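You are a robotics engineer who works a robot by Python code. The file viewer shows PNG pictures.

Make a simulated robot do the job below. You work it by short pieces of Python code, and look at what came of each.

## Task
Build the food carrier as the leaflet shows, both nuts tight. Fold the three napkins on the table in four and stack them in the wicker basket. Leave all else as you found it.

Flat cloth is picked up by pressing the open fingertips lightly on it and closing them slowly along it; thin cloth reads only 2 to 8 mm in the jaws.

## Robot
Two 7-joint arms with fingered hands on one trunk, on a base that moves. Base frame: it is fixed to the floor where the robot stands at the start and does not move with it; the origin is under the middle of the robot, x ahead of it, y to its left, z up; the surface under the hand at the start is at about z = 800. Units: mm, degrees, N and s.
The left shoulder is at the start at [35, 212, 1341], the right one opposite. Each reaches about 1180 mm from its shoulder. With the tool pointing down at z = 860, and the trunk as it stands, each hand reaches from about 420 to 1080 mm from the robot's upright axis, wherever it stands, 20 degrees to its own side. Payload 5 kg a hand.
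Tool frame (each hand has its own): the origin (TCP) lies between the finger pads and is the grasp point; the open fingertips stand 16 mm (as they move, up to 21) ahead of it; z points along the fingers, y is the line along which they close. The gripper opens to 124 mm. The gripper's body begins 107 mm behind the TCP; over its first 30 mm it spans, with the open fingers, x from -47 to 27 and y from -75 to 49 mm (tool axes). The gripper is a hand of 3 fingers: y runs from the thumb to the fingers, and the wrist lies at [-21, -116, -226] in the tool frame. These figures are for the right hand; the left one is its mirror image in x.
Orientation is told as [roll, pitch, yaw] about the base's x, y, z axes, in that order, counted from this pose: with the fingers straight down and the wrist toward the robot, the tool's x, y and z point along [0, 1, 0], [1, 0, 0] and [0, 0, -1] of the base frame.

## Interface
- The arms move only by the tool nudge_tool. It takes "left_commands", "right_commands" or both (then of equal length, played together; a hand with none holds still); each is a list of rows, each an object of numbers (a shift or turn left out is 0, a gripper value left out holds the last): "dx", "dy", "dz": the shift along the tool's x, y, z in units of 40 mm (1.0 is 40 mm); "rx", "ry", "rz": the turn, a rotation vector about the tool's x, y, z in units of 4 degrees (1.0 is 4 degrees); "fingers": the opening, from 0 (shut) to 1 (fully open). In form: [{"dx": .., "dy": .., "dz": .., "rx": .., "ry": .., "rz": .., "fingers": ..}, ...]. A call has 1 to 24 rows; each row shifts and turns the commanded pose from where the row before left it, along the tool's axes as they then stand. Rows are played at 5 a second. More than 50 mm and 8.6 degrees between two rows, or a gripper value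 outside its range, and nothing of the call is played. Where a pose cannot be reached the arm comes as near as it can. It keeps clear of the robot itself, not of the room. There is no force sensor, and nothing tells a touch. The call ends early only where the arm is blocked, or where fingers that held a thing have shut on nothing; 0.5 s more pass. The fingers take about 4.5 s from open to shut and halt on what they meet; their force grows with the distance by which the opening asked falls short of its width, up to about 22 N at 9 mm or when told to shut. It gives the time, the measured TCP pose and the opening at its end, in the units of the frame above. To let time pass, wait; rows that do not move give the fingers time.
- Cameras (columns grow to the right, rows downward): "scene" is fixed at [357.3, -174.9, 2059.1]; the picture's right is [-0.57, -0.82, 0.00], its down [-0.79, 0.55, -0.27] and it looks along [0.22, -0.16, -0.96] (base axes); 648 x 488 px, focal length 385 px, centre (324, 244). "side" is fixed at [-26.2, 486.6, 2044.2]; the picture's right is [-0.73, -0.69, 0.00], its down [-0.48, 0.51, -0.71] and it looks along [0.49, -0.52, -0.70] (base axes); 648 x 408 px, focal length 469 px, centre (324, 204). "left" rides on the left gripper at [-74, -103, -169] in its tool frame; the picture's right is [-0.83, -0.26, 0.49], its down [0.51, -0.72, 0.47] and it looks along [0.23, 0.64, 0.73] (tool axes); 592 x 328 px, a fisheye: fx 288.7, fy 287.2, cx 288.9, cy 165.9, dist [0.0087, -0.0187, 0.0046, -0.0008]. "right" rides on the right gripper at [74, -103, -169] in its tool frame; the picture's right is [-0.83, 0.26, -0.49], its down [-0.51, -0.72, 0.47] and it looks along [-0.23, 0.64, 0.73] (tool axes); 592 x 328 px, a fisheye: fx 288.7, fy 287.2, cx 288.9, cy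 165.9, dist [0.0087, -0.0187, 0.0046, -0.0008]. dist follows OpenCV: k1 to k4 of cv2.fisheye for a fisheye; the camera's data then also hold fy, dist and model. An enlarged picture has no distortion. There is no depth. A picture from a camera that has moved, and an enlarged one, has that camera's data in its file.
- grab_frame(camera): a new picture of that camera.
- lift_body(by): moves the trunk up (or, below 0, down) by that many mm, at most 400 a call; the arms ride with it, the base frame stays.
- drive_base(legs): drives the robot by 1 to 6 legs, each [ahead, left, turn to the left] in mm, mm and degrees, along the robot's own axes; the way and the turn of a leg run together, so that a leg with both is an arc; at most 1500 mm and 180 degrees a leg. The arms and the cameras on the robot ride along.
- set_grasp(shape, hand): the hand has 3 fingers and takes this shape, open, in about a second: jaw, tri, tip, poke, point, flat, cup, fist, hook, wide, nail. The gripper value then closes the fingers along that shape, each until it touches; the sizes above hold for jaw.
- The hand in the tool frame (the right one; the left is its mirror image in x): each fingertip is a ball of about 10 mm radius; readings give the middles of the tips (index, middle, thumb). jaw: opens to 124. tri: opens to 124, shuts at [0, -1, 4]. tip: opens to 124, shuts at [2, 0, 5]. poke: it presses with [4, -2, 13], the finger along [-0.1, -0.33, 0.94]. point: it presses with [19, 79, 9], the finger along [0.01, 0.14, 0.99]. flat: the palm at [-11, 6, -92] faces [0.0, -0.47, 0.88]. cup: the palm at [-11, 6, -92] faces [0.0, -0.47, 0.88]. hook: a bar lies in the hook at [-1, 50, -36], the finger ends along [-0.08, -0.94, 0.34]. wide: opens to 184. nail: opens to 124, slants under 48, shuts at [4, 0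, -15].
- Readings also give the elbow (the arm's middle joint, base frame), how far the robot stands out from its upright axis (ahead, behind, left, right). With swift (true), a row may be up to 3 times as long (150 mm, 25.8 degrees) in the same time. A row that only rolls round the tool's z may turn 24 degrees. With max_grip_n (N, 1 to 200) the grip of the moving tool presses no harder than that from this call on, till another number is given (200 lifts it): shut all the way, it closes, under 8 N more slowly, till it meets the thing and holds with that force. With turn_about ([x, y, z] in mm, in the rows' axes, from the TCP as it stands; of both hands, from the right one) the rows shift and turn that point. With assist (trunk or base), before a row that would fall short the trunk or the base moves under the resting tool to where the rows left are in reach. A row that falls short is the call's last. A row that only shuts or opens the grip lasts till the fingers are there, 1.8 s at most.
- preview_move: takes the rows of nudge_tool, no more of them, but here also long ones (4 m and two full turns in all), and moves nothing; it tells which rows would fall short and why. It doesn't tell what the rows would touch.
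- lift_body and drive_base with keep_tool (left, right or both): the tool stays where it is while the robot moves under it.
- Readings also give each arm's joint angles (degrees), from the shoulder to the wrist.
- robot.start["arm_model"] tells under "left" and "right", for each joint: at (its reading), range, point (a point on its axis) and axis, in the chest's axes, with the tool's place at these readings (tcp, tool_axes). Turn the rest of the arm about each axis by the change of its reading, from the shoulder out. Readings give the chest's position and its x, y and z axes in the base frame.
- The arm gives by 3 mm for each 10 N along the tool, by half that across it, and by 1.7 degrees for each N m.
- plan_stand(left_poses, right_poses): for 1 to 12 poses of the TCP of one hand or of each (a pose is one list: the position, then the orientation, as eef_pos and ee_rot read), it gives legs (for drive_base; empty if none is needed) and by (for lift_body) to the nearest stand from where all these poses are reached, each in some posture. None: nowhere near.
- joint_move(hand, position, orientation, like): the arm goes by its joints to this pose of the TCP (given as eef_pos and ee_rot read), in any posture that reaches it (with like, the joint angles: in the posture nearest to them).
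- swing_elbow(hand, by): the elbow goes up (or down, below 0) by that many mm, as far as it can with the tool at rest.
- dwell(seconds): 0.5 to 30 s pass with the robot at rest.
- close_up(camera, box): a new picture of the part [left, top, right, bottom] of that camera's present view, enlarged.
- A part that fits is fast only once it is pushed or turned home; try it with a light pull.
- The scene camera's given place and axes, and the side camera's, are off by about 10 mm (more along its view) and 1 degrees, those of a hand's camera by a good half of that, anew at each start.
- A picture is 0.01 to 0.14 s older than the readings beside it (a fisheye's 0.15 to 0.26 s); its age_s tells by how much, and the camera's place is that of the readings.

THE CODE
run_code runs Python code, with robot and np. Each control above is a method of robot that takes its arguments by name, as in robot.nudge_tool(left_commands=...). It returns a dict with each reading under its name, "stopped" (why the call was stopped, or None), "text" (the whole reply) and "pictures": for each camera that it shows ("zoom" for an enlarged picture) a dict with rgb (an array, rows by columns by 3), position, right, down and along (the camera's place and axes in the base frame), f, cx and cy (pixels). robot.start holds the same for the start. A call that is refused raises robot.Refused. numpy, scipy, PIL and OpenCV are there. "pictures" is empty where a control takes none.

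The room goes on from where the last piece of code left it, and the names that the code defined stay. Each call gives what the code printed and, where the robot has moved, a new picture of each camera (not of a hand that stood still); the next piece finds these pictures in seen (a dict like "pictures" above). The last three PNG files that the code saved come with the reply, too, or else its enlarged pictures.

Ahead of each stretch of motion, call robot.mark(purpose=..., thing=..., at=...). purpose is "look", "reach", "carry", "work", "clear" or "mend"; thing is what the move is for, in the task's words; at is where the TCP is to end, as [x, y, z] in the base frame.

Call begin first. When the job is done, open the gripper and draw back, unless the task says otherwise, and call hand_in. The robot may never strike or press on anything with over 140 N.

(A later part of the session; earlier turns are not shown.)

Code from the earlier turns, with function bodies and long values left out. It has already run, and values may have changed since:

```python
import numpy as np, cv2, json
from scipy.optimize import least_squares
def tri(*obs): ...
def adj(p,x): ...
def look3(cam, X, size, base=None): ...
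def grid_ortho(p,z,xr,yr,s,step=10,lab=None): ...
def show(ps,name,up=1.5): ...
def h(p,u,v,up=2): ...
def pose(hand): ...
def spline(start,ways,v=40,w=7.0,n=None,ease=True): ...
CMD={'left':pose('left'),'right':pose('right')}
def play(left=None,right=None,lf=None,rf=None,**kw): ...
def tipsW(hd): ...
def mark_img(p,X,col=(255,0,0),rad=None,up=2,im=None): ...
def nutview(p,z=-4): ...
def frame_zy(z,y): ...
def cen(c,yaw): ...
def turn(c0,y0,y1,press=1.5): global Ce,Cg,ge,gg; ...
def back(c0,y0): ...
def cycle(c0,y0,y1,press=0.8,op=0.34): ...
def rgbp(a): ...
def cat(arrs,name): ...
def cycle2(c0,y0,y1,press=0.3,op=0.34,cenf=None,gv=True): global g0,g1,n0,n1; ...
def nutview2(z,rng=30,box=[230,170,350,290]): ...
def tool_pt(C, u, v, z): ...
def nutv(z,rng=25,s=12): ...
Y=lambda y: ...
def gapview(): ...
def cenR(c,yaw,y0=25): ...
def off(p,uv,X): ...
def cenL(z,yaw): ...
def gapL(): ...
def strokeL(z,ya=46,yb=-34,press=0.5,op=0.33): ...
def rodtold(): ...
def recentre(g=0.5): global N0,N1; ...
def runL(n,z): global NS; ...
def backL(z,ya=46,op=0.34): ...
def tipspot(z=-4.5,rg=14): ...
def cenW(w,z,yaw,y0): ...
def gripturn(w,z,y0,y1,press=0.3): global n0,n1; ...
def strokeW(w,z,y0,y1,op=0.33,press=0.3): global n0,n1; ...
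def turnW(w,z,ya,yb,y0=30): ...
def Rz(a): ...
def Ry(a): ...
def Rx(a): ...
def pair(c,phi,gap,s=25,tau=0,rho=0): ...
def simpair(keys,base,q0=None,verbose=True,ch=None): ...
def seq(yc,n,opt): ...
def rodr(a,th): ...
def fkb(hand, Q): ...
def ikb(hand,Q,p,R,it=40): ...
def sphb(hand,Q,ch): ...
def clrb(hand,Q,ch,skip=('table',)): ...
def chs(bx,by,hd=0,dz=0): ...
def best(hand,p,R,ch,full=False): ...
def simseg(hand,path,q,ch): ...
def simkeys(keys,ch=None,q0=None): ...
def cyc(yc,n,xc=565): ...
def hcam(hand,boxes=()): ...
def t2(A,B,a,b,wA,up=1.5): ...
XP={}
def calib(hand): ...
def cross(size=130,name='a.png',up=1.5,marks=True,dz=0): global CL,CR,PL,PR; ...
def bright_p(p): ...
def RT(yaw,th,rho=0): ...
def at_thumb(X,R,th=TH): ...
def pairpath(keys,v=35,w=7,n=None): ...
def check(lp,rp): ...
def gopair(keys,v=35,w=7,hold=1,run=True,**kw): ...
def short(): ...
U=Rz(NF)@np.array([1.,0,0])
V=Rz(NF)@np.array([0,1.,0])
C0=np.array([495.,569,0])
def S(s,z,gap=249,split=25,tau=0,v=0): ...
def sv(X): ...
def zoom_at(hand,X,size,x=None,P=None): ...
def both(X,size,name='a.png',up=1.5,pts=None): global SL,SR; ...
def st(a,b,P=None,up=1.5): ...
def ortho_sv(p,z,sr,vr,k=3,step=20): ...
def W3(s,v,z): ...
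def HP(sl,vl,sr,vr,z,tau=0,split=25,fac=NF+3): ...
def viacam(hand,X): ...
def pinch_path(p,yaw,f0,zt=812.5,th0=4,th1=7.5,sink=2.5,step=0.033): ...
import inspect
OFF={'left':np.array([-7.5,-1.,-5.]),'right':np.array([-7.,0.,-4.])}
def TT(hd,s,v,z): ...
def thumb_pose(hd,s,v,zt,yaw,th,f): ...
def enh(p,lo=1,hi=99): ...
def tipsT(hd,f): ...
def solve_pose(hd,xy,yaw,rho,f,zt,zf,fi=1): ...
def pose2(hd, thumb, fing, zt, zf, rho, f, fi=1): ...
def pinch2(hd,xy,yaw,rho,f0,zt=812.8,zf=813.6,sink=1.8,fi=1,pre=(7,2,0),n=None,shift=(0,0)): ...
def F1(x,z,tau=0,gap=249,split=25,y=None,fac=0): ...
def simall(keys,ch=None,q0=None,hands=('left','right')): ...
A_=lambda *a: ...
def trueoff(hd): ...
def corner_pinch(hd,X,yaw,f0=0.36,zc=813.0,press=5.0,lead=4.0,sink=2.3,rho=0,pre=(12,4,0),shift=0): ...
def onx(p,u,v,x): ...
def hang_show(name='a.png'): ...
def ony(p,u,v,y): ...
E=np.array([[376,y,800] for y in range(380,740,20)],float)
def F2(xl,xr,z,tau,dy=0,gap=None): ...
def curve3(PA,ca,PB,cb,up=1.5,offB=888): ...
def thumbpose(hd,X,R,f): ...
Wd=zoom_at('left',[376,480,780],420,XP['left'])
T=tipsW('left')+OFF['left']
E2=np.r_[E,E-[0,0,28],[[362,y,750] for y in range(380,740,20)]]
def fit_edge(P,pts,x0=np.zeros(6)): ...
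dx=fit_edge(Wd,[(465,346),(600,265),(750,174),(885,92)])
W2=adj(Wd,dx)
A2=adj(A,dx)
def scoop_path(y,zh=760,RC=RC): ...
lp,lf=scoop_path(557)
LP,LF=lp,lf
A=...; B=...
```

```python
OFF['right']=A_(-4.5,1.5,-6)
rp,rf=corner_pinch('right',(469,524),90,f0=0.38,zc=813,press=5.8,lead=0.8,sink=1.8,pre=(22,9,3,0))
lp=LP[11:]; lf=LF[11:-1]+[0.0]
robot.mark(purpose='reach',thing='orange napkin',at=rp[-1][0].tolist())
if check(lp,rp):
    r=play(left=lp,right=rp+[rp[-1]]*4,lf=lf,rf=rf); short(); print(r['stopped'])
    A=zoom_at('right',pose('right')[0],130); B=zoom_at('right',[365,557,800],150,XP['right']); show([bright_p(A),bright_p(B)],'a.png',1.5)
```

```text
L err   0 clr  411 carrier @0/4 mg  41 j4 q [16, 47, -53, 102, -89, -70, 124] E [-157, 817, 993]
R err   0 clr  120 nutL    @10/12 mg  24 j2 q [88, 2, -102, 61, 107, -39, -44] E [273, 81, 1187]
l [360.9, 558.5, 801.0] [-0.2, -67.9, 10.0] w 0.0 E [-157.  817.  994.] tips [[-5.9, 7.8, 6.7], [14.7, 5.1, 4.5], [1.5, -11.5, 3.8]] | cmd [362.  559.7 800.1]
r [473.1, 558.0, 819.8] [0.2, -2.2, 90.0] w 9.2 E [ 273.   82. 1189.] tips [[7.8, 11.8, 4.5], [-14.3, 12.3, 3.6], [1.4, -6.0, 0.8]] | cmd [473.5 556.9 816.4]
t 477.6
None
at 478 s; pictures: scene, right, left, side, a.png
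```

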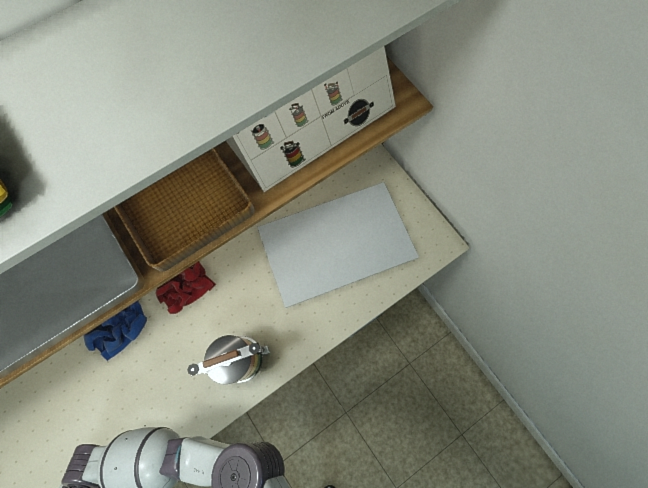

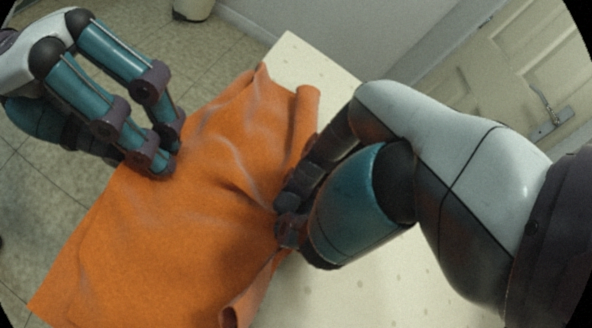

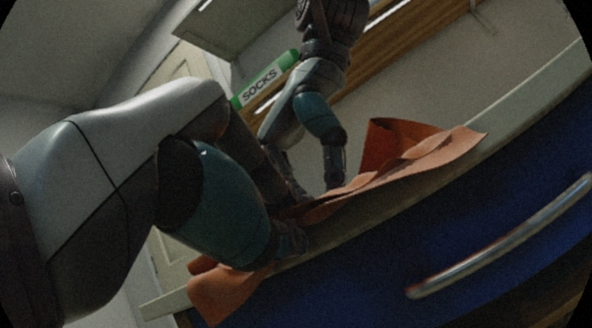

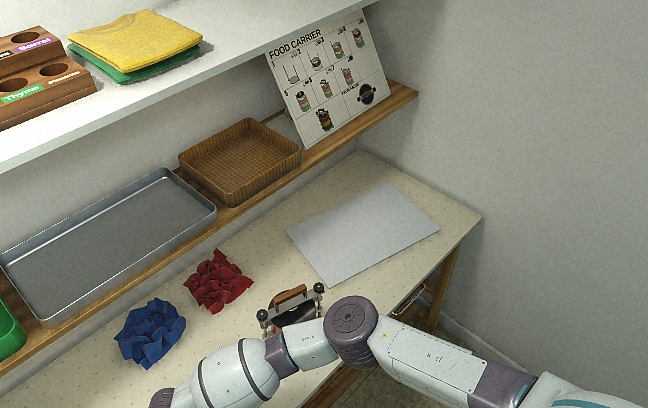

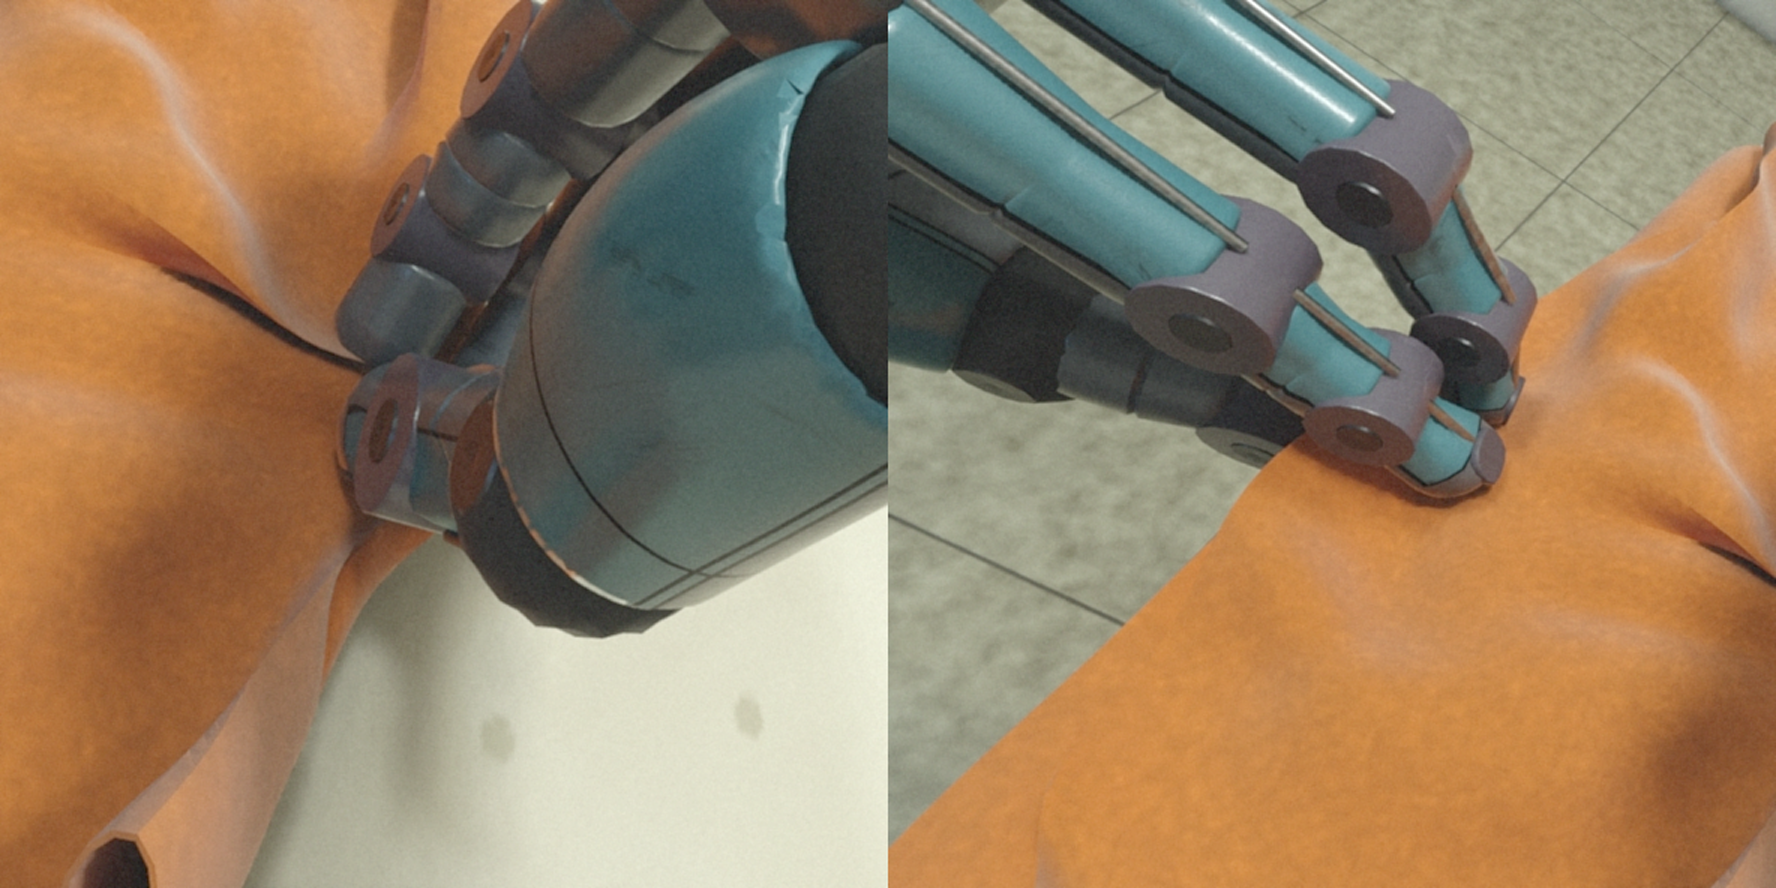

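```python
l1=(CMD['left'][0]+[2,0,30],CMD['left'][1]); r1=(CMD['right'][0]+[0,0,32],CMD['right'][1])
robot.mark(purpose='carry',thing='orange napkin',at=r1[0].tolist())
r=play(left=[CMD['left']]*2+spline(CMD['left'],[l1],v=8)+[l1],right=[CMD['right']]*2+spline(CMD['right'],[r1],v=8)+[r1]); short(); print(r['stopped'])
A=zoom_at('left',pose('right')[0],200); B=zoom_at('right',pose('right')[0]+[-40,0,-10],220,XP['right']); show([bright_p(A),bright_p(B)],'a.png',1.5)
```

```text
STOPPED: stopped in row 8 (right hand): the held thing left the tool; the commanded pose is now the measured one
clock: 480.1
left_eef_pos: [363.6, 559.0, 830.7]
left_ee_rot: [-0.3, -67.8, 10.0]
left_width: 0.0
left_shape: jaw
left_fingertips: [[-5.9, 7.8, 6.7], [15.1, 4.7, 4.2], [1.5, -11.5, 3.8]]
left_joint angles: [15.6, 48.7, -51.8, 106.2, -86.4, -69.2, 121.4]
left_elbow: [-158.9, 828.0, 1003.9]
right_eef_pos: [474.3, 557.3, 848.7]
right_ee_rot: [0.1, -1.9, 90.0]
right_width: 0.0
right_shape: jaw
right_fingertips: [[8.2, 8.3, 5.2], [-15.8, 6.2, 3.5], [0.0, -5.0, 2.8]]
right_joint angles: [89.8, 3.2, -101.1, 64.0, 106.8, -39.8, -41.5]
right_elbow: [278.0, 73.2, 1207.0]
left joints allow a turn about the tool's z of: [270.0, -150.0]
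right joints allow a turn about the tool's z of: [10.0, -50.0]
trunk travel left (down, up): [-525.0, 39.0]
robot x, y, heading: [-217.5, 276.7, 0.3]
stands out: [780.0, 260.0, 650.0, 290.0]
chest position: [-201.6, 276.1, 1346.3]
chest axes: [[0.9645, 0.0015, -0.2641], [-0.0016, 1.0, 0.0], [0.2641, 0.0004, 0.9645]]
stopped in row 8 (right hand): the held thing left the tool; the commanded pose is now the measured one
l [363.6, 559.0, 830.7] [-0.3, -67.8, 10.0] w 0.0 E [-159.  828. 1004.] tips [[-5.9, 7.8, 6.7], [15.1, 4.7, 4.2], [1.5, -11.5, 3.8]] | cmd [363.6 559.  830.7]
r [474.3, 557.3, 848.7] [0.1, -1.9, 90.0] w 0.0 E [ 278.   73. 1207.] tips [[8.2, 8.3, 5.2], [-15.8, 6.2, 3.5], [0.0, -5.0, 2.8]] | cmd [474.3 557.3 848.7]
t 480.1
stopped in row 8 (right hand): the held thing left the tool; the commanded pose is now the measured one
at 480 s; pictures: scene, right, left, side, a.png
```

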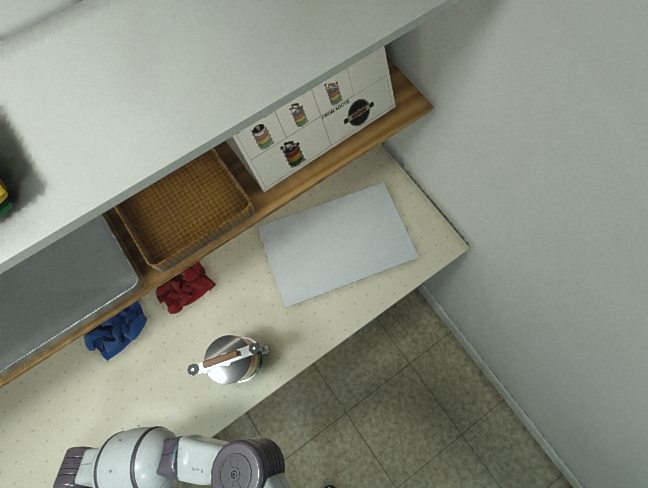

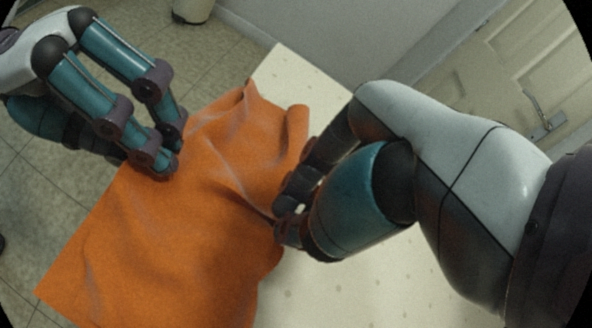

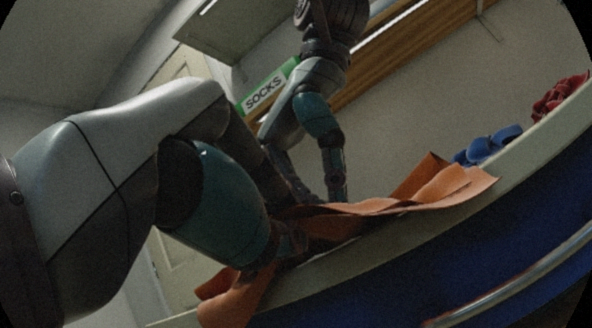

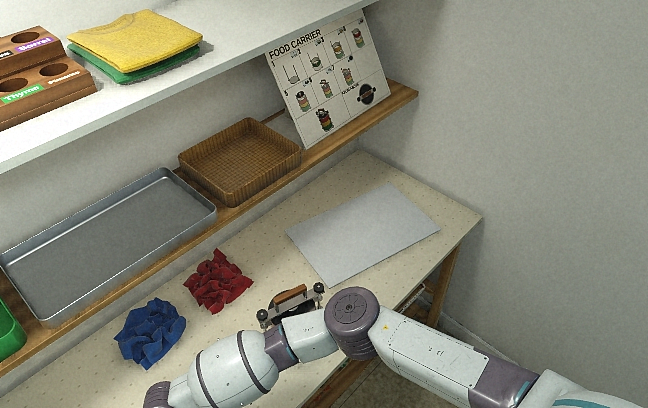

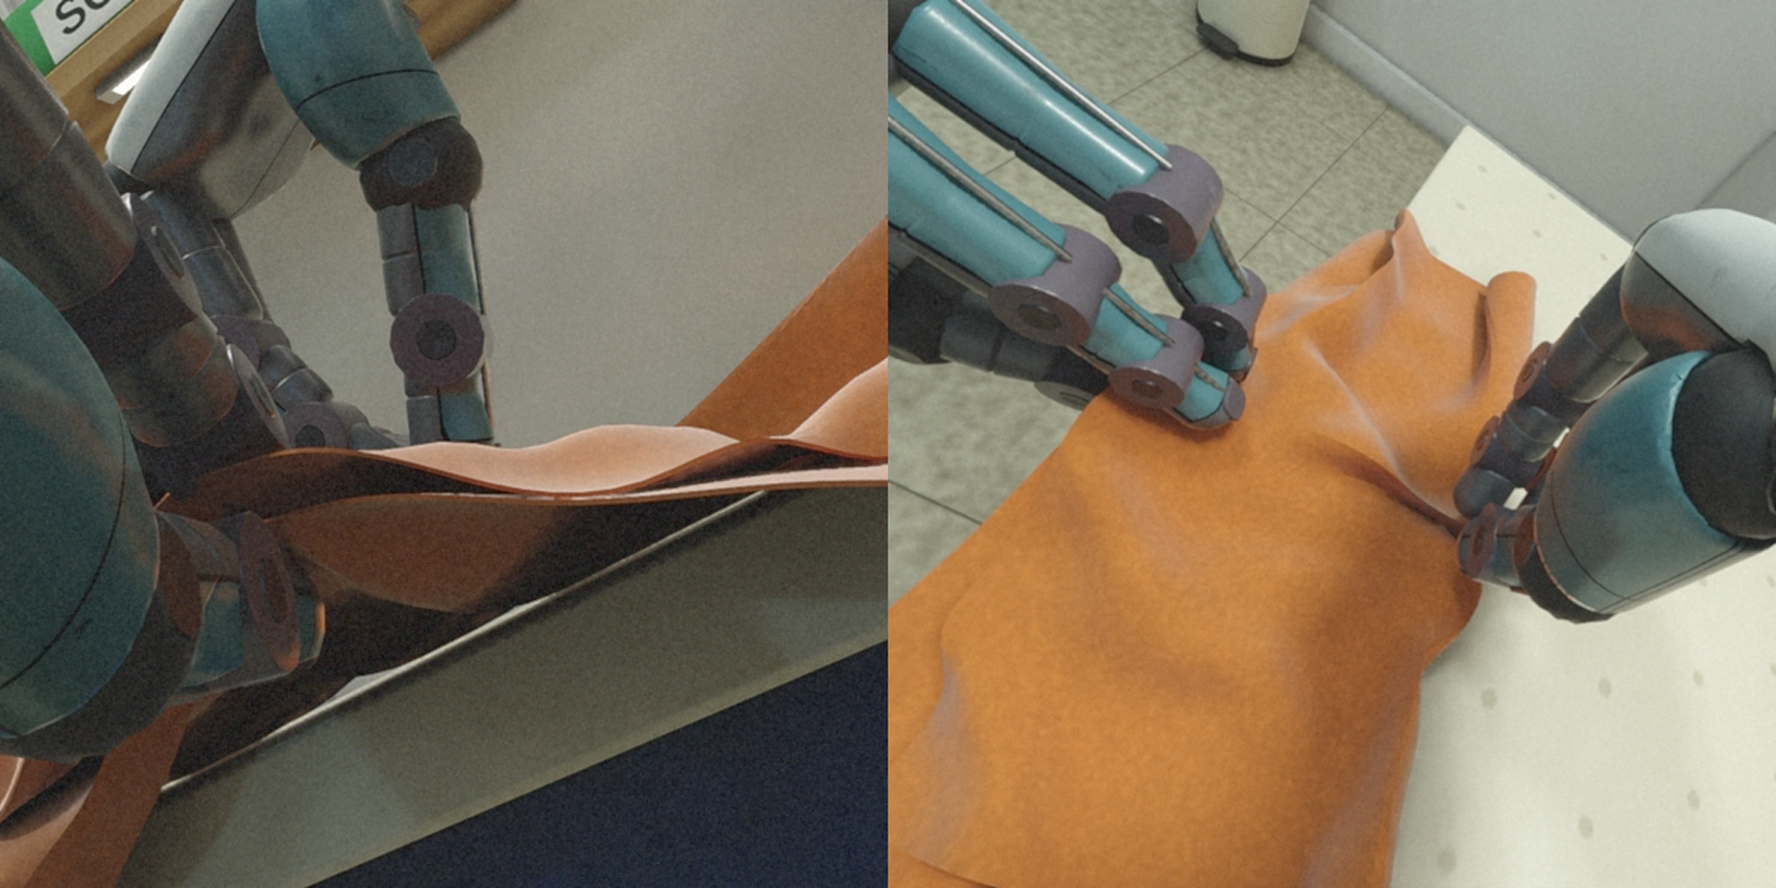

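```python
kr=(A_(484,556,866),RT(56,3)); rp=spline(CMD['right'],[kr],n=7)
robot.mark(purpose='mend',thing='orange napkin',at=kr[0].tolist())
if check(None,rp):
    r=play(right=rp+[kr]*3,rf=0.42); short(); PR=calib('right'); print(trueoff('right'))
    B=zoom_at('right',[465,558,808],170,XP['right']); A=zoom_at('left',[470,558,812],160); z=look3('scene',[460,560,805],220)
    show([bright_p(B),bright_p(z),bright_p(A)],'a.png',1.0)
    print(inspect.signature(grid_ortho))
```

```text
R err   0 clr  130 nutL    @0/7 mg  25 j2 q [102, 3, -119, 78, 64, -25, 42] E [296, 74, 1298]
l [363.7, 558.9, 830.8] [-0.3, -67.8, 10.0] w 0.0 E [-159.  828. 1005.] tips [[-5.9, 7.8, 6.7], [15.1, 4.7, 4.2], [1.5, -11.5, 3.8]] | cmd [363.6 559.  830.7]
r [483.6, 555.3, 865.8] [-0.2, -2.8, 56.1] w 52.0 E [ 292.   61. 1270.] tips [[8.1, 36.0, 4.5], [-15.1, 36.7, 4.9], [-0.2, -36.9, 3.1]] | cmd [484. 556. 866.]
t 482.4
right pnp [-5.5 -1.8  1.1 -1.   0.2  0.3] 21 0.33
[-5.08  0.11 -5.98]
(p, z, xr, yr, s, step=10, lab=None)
at 482 s; pictures: scene, right, side, a.png
```

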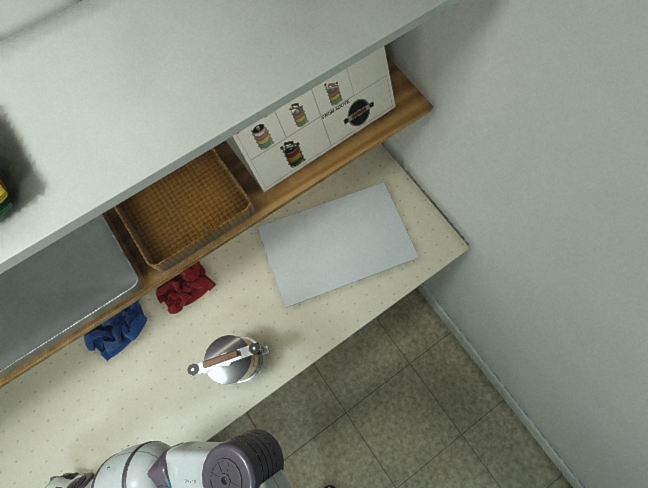

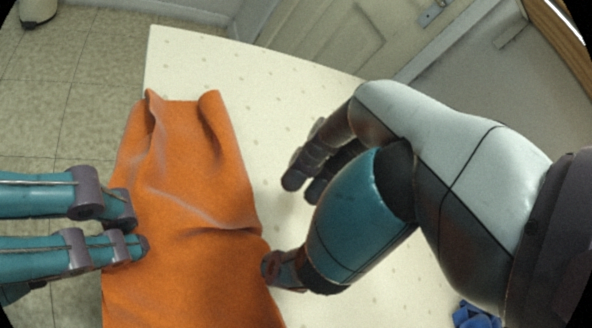

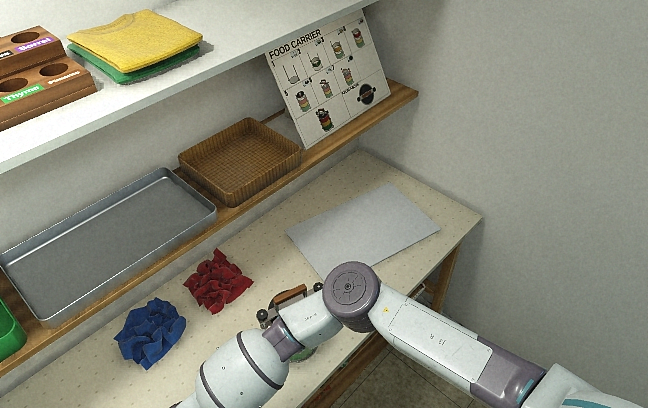

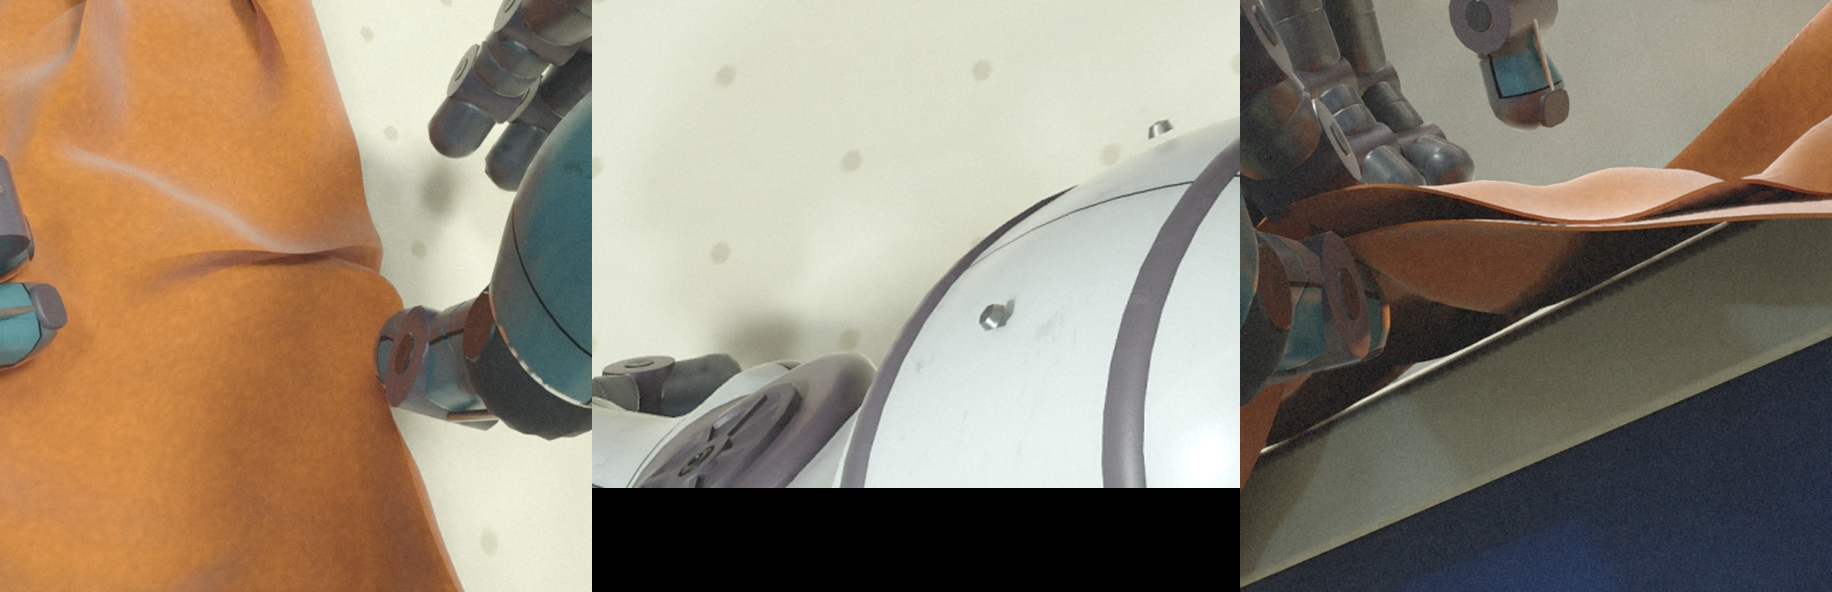

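```python
def oxy(p,z,xr,yr,k=3,step=20):
    global C0,U,V
    sav=(C0,U,V); C0=np.zeros(3); U=A_(1,0,0); V=A_(0,1,0)
    try: return ortho_sv(p,z,xr,yr,k,step)
    finally: C0,U,V=sav
Wd=zoom_at('right',[450,560,808],330,XP['right'])
cat([oxy(Wd,808,(340,520),(390,740),k=3),oxy(enh(B),808,(420,520),(500,620),k=6,step=10)],'a.png')
show([bright_p(Wd)],'b.png',1.5)
```

```text
at 482 s; pictures: a.png, b.png
```

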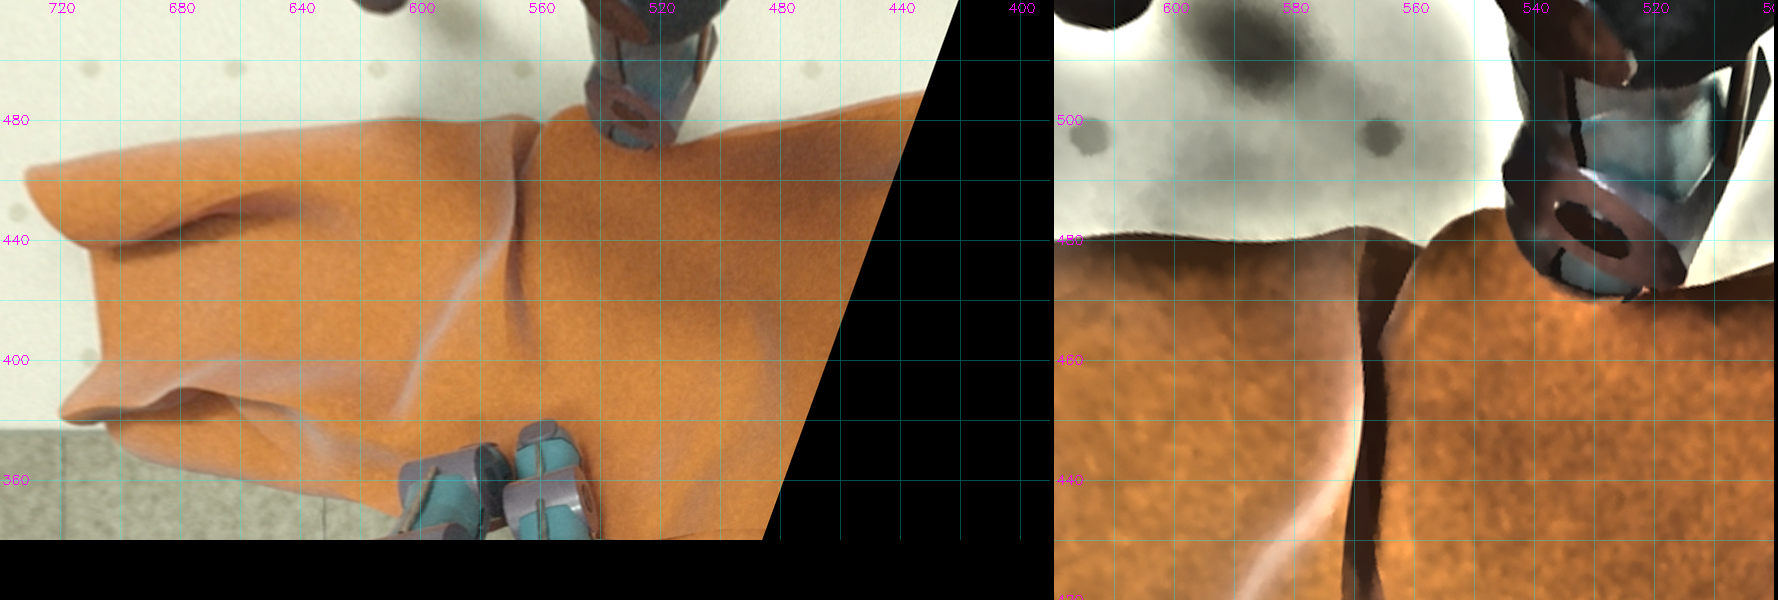

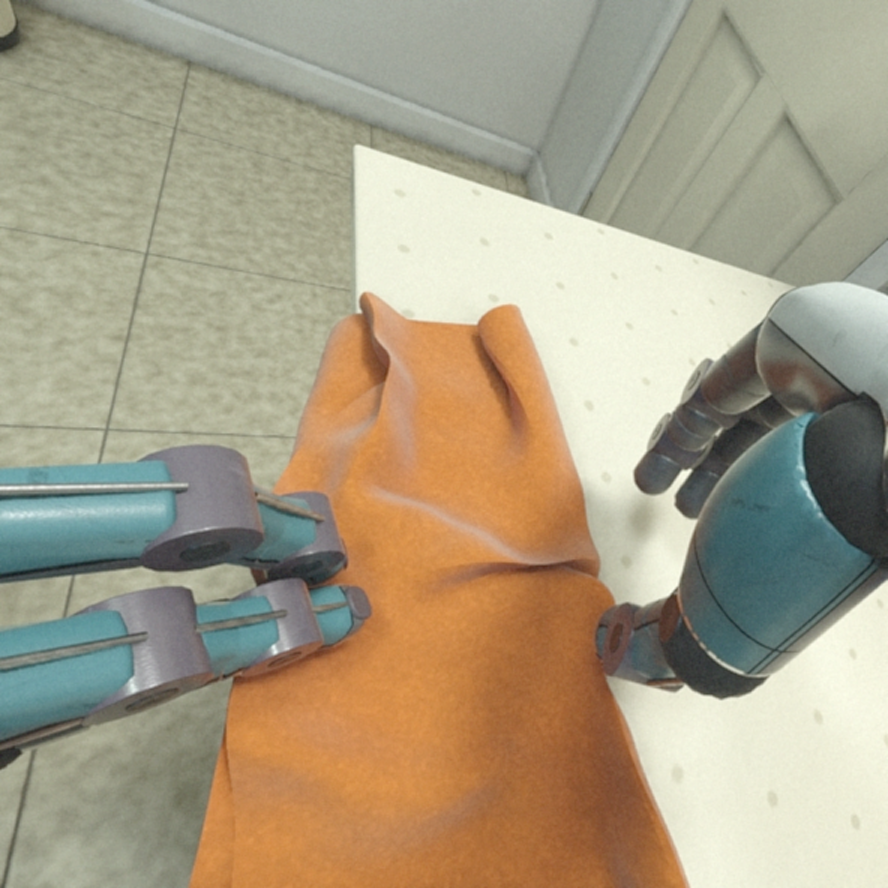

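```python
OFF['right']=trueoff('right')
rp,rf=corner_pinch('right',(453,529),58,f0=0.42,zc=813,press=5.0,lead=-0.5,sink=1.8,pre=(28,16,7,2,0))
l1=(CMD['left'][0]+[16,0,0],CMD['left'][1]); lp=spline(CMD['left'],[l1],n=8)
robot.mark(purpose='reach',thing='orange napkin',at=rp[-1][0].tolist())
if check(lp,rp):
    r=play(left=lp,right=rp+[rp[-1]]*4,rf=rf); short(); print(r['stopped'])
    A=zoom_at('right',pose('right')[0],130); B=zoom_at('left',pose('right')[0],150); show([bright_p(A),bright_p(B)],'a.png',1.5)
```

```text
L err   0 clr  401 carrier @7/8 mg  37 j4 q [17, 48, -52, 105, -86, -68, 122] E [-151, 824, 1001]
R err   0 clr  156 carrier @12/14 mg  24 j2 q [96, 1, -116, 72, 69, -28, 30] E [288, 87, 1248]
l [379.1, 558.4, 831.1] [-0.3, -67.8, 10.0] w 0.0 E [-151.  823. 1000.] tips [[-5.9, 7.8, 6.7], [15.1, 4.7, 4.2], [1.5, -11.5, 3.8]] | cmd [379.6 559.  830.7]
r [478.3, 560.5, 819.6] [0.0, -0.3, 58.1] w 9.5 E [ 288.   85. 1248.] tips [[8.8, 11.5, 3.9], [-16.1, 11.0, 3.0], [0.3, -6.6, 0.5]] | cmd [477.7 560.3 816.5]
t 487.3
None
at 487 s; pictures: scene, right, left, side, a.png
```

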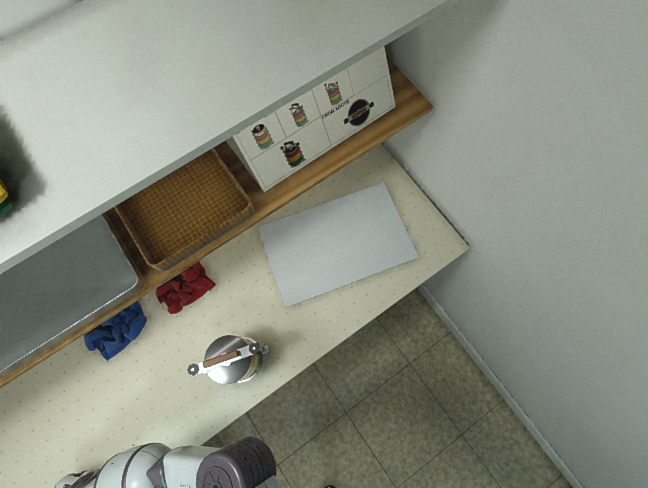

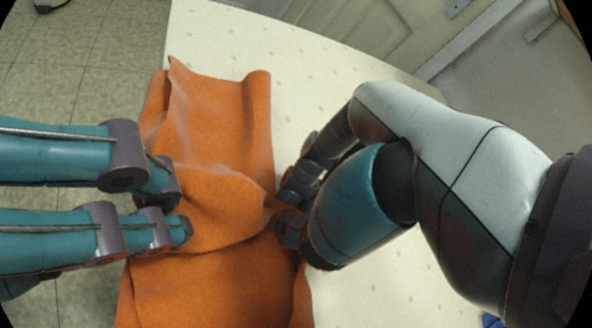

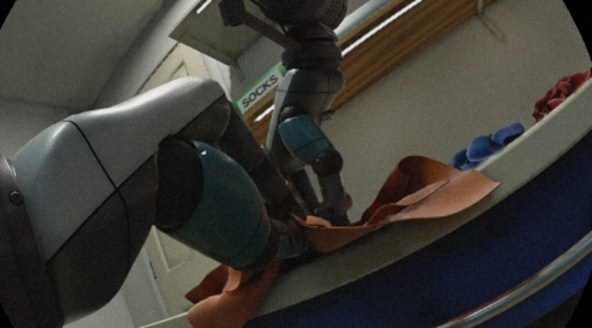

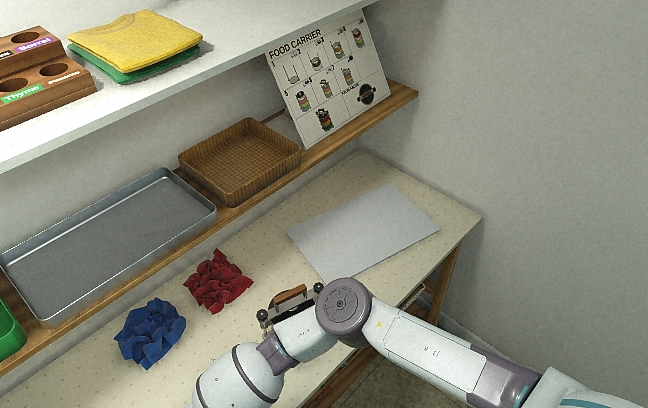

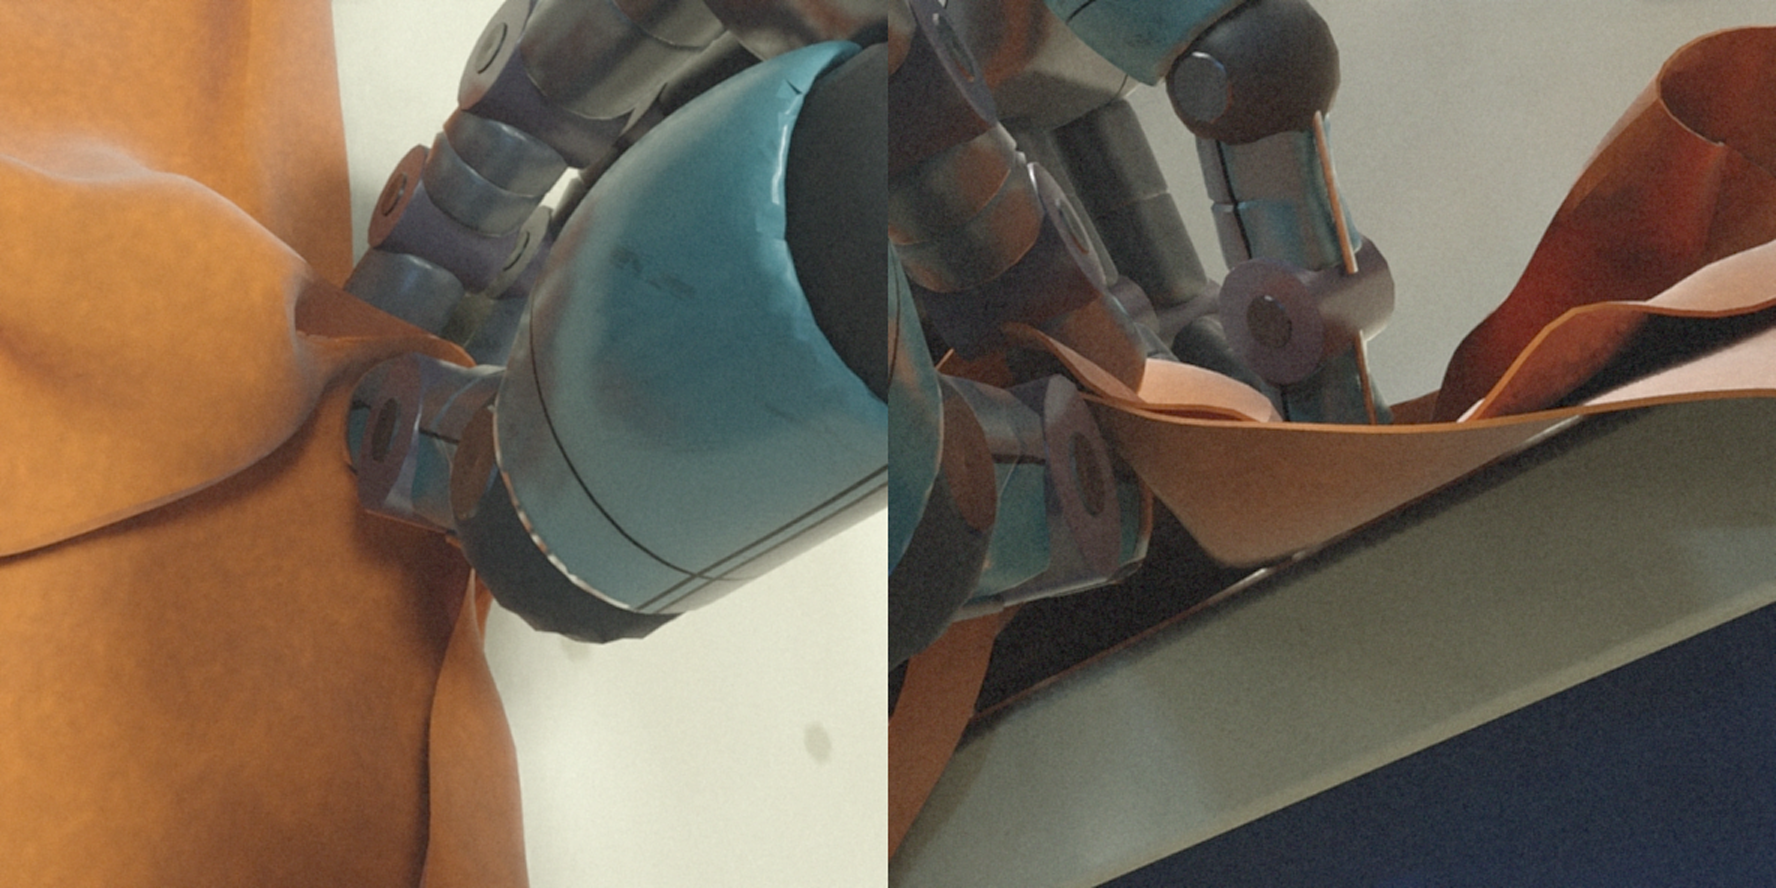

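```python
robot.mark(purpose='carry',thing='orange napkin',at=[500,556,1000])
k1=((A_(380,558,850),RT(10,66)),(A_(486,559,856),RT(58,2)))
k2=((A_(398,558,995),RT(8,52)),(A_(510,556,1003),RT(62,8)))
lp1,rp1=pairpath([k1],v=10); sav=dict(CMD); CMD['left'],CMD['right']=k1; lp2,rp2=pairpath([k2],v=24); CMD.update(sav)
if check(lp1+lp2,rp1+rp2):
    r=play(left=lp1+lp2+[lp2[-1]]*2,right=rp1+rp2+[rp2[-1]]*2); short(); print(r['stopped'])
    A=zoom_at('left',[450,556,930],330); B=zoom_at('right',[450,556,950],300); show([bright_p(A),bright_p(B)],'a.png',1.5)
```

```text
L err   0 clr  381 shelf   @13/14 mg  13 j4 q [23, 60, -43, 131, -44, -63, 93] E [-123, 891, 1090]
R err   0 clr  156 carrier @0/14 mg  24 j2 q [107, 8, -109, 81, 80, -28, 20] E [296, 29, 1345]
l [398.1, 557.4, 995.7] [-0.1, -52.0, 7.9] w 0.0 E [-123.  892. 1089.] tips [[-5.1, 6.9, 5.7], [15.1, 4.7, 4.2], [1.8, -10.9, 3.7]] | cmd [398. 558. 995.]
r [509.3, 556.4, 1003.2] [-0.1, -7.8, 62.3] w 8.2 E [ 296.   29. 1347.] tips [[9.9, 12.1, 3.5], [-15.3, 9.6, 2.7], [0.2, -6.7, 1.3]] | cmd [ 510.  556. 1003.]
t 490.8
None
at 494 s; pictures: scene, right, left, side, a.png
```

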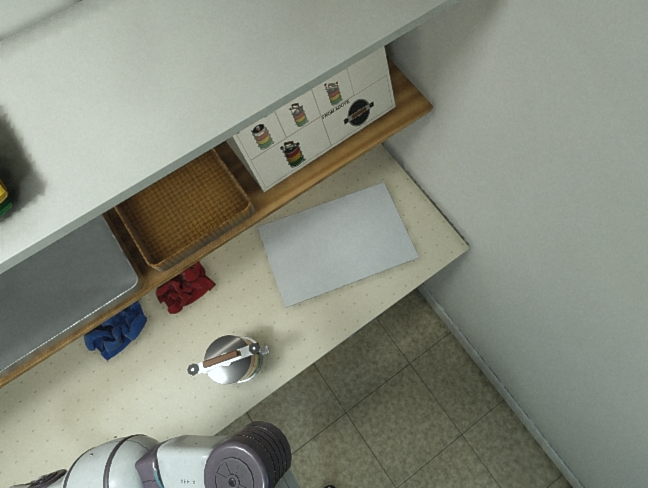

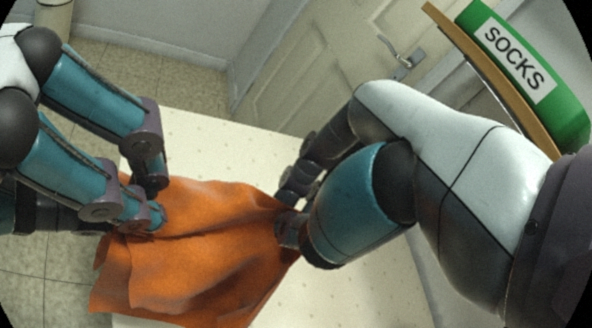

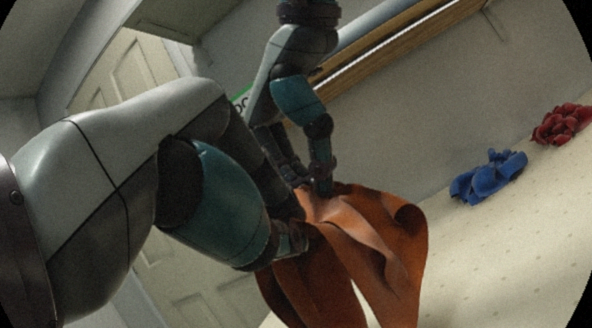

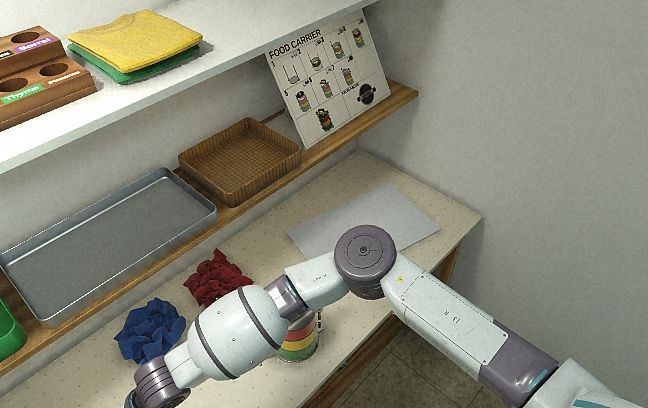

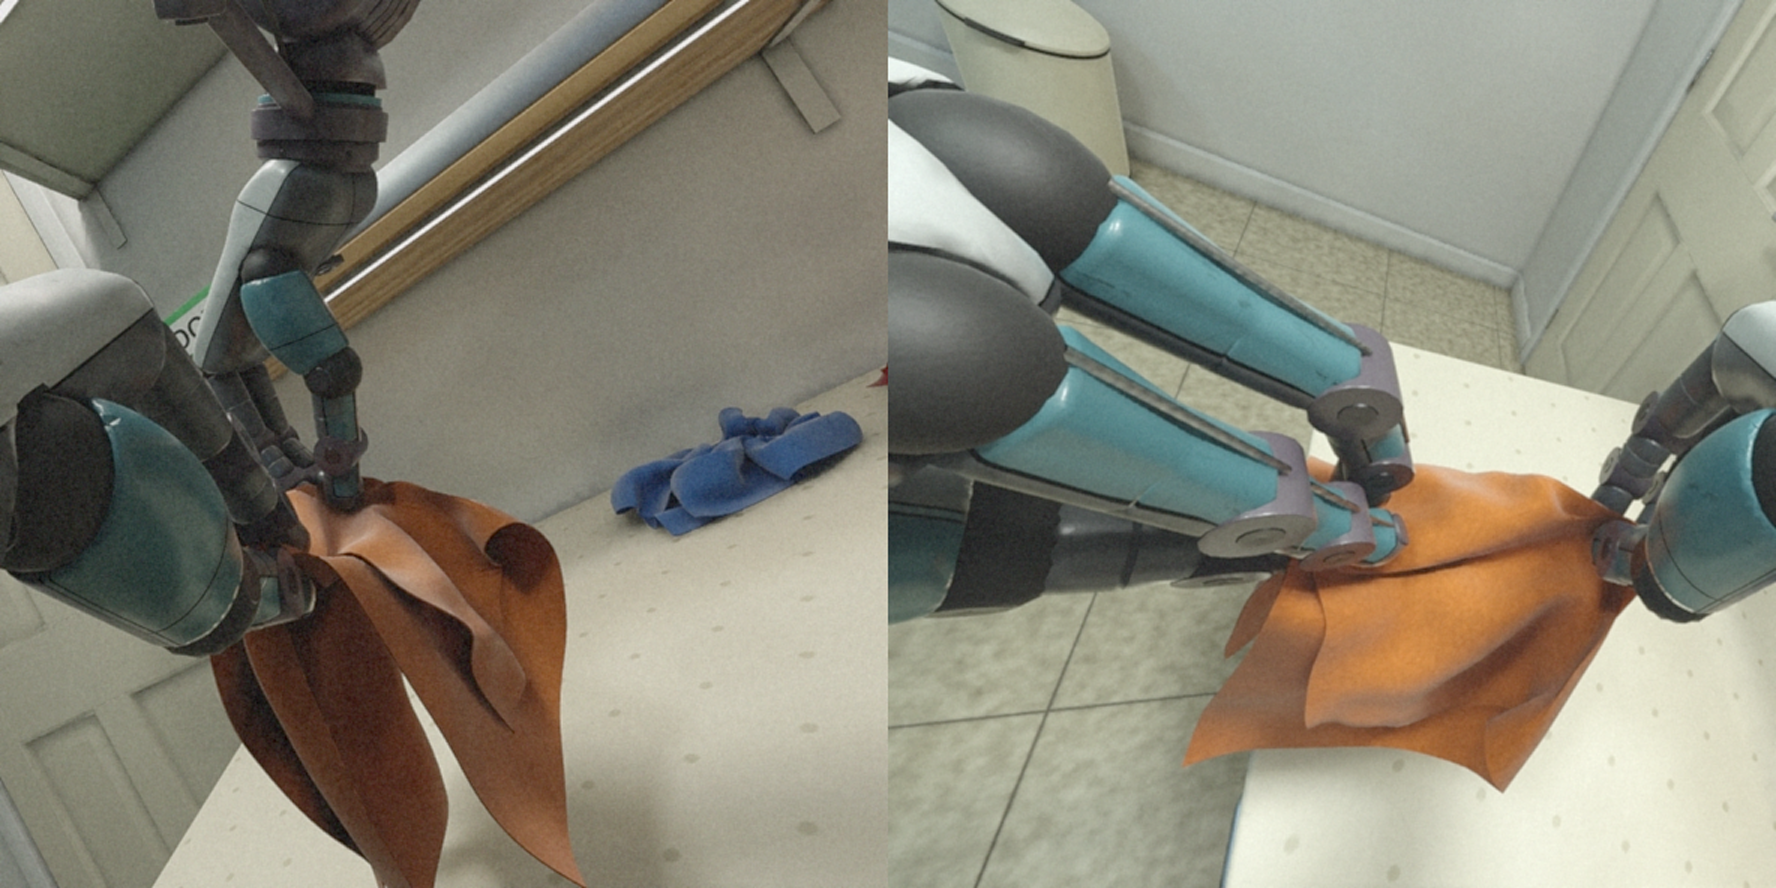

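```python
SL=zoom_at('left',[440,556,880],300); SR=zoom_at('right',[440,556,900],260,XP['right']); show([bright_p(SL),bright_p(SR)],'a.png',1.5)
k3=((A_(450,500,1110),RT(-22,38)),(A_(548,440,1116),RT(32,14)))
k4=((A_(480,400,1230),RT(-45,30)),(A_(535,298,1236),RT(5,20)))
k5=((A_(470,320,1345),RT(-60,28)),(A_(470,203,1350),RT(-14,26)))
def BK(x,z,y=-108,g=117,tl=28,tr=26,yl=-60,yr=-14): return ((A_(x,y+g/2,z-3),RT(yl,tl)),(A_(x,y-g/2,z),RT(yr,tr)))
q=simall([('k3',k3),('k4',k4),('k5',k5),('base',(200,-370,0)),('b1',BK(700,1325)),('b2',BK(860,1295)),('b3',BK(935,1212))])
```

```text
l k3      err   0 clr  291 shelf   @5/6 mg  11 j4 q [54, 71, -50, 129, 13, -34, 64] E [-54, 933, 1216]
l k4      err   0 clr  266 tray    @4/5 mg  15 j4 q [89, 62, -67, 118, 73, -35, 16] E [62, 897, 1284]
l k5      err   0 clr  222 upshelf @4/5 mg  26 j4 q [100, 51, -64, 110, 96, -47, -2] E [141, 842, 1324]
l base    (200, -370, 0) clr 75 upshelf [ 670.  -50. 1345.]
l b1      err   0 clr   78 upshelf @0/1 mg  37 j4 q [98, 50, -64, 106, 96, -46, -6] E [350, 462, 1312]
l b2      err   0 clr   74 upshelf @1/6 mg  40 j4 q [97, 36, -63, 77, 104, -49, -28] E [423, 371, 1296]
l b3      err   0 clr   11 wallB   @3/4 mg  50 j2 q [93, 27, -61, 60, 108, -50, -43] E [450, 310, 1263]
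r k3      err   0 clr  154 shelf   @4/6 mg  32 j2 q [114, 21, -105, 98, 49, -47, 67] E [274, -75, 1398]
r k4      err   0 clr  161 shelf   @0/6 mg  31 j4 q [122, 32, -101, 112, 45, -72, 87] E [225, -162, 1456]
r k5      err   0 clr  236 tray    @0/6 mg  21 j6 q [132, 38, -98, 123, 50, -94, 96] E [176, -202, 1518]
r base    (200, -370, 0) clr 106 upshelf [ 670. -167. 1350.]
r b1      err   0 clr  124 upshelf @0/1 mg  23 j6 q [130, 37, -100, 120, 47, -91, 96] E [387, -566, 1504]
r b2      err   0 clr   67 leaf2   @5/6 mg  25 j6 q [124, 30, -103, 96, 42, -77, 88] E [429, -517, 1472]
r b3      err   0 clr   38 basket  @3/4 mg  39 j6 q [117, 26, -105, 84, 37, -68, 89] E [458, -480, 1423]
at 501 s; pictures: a.png
```

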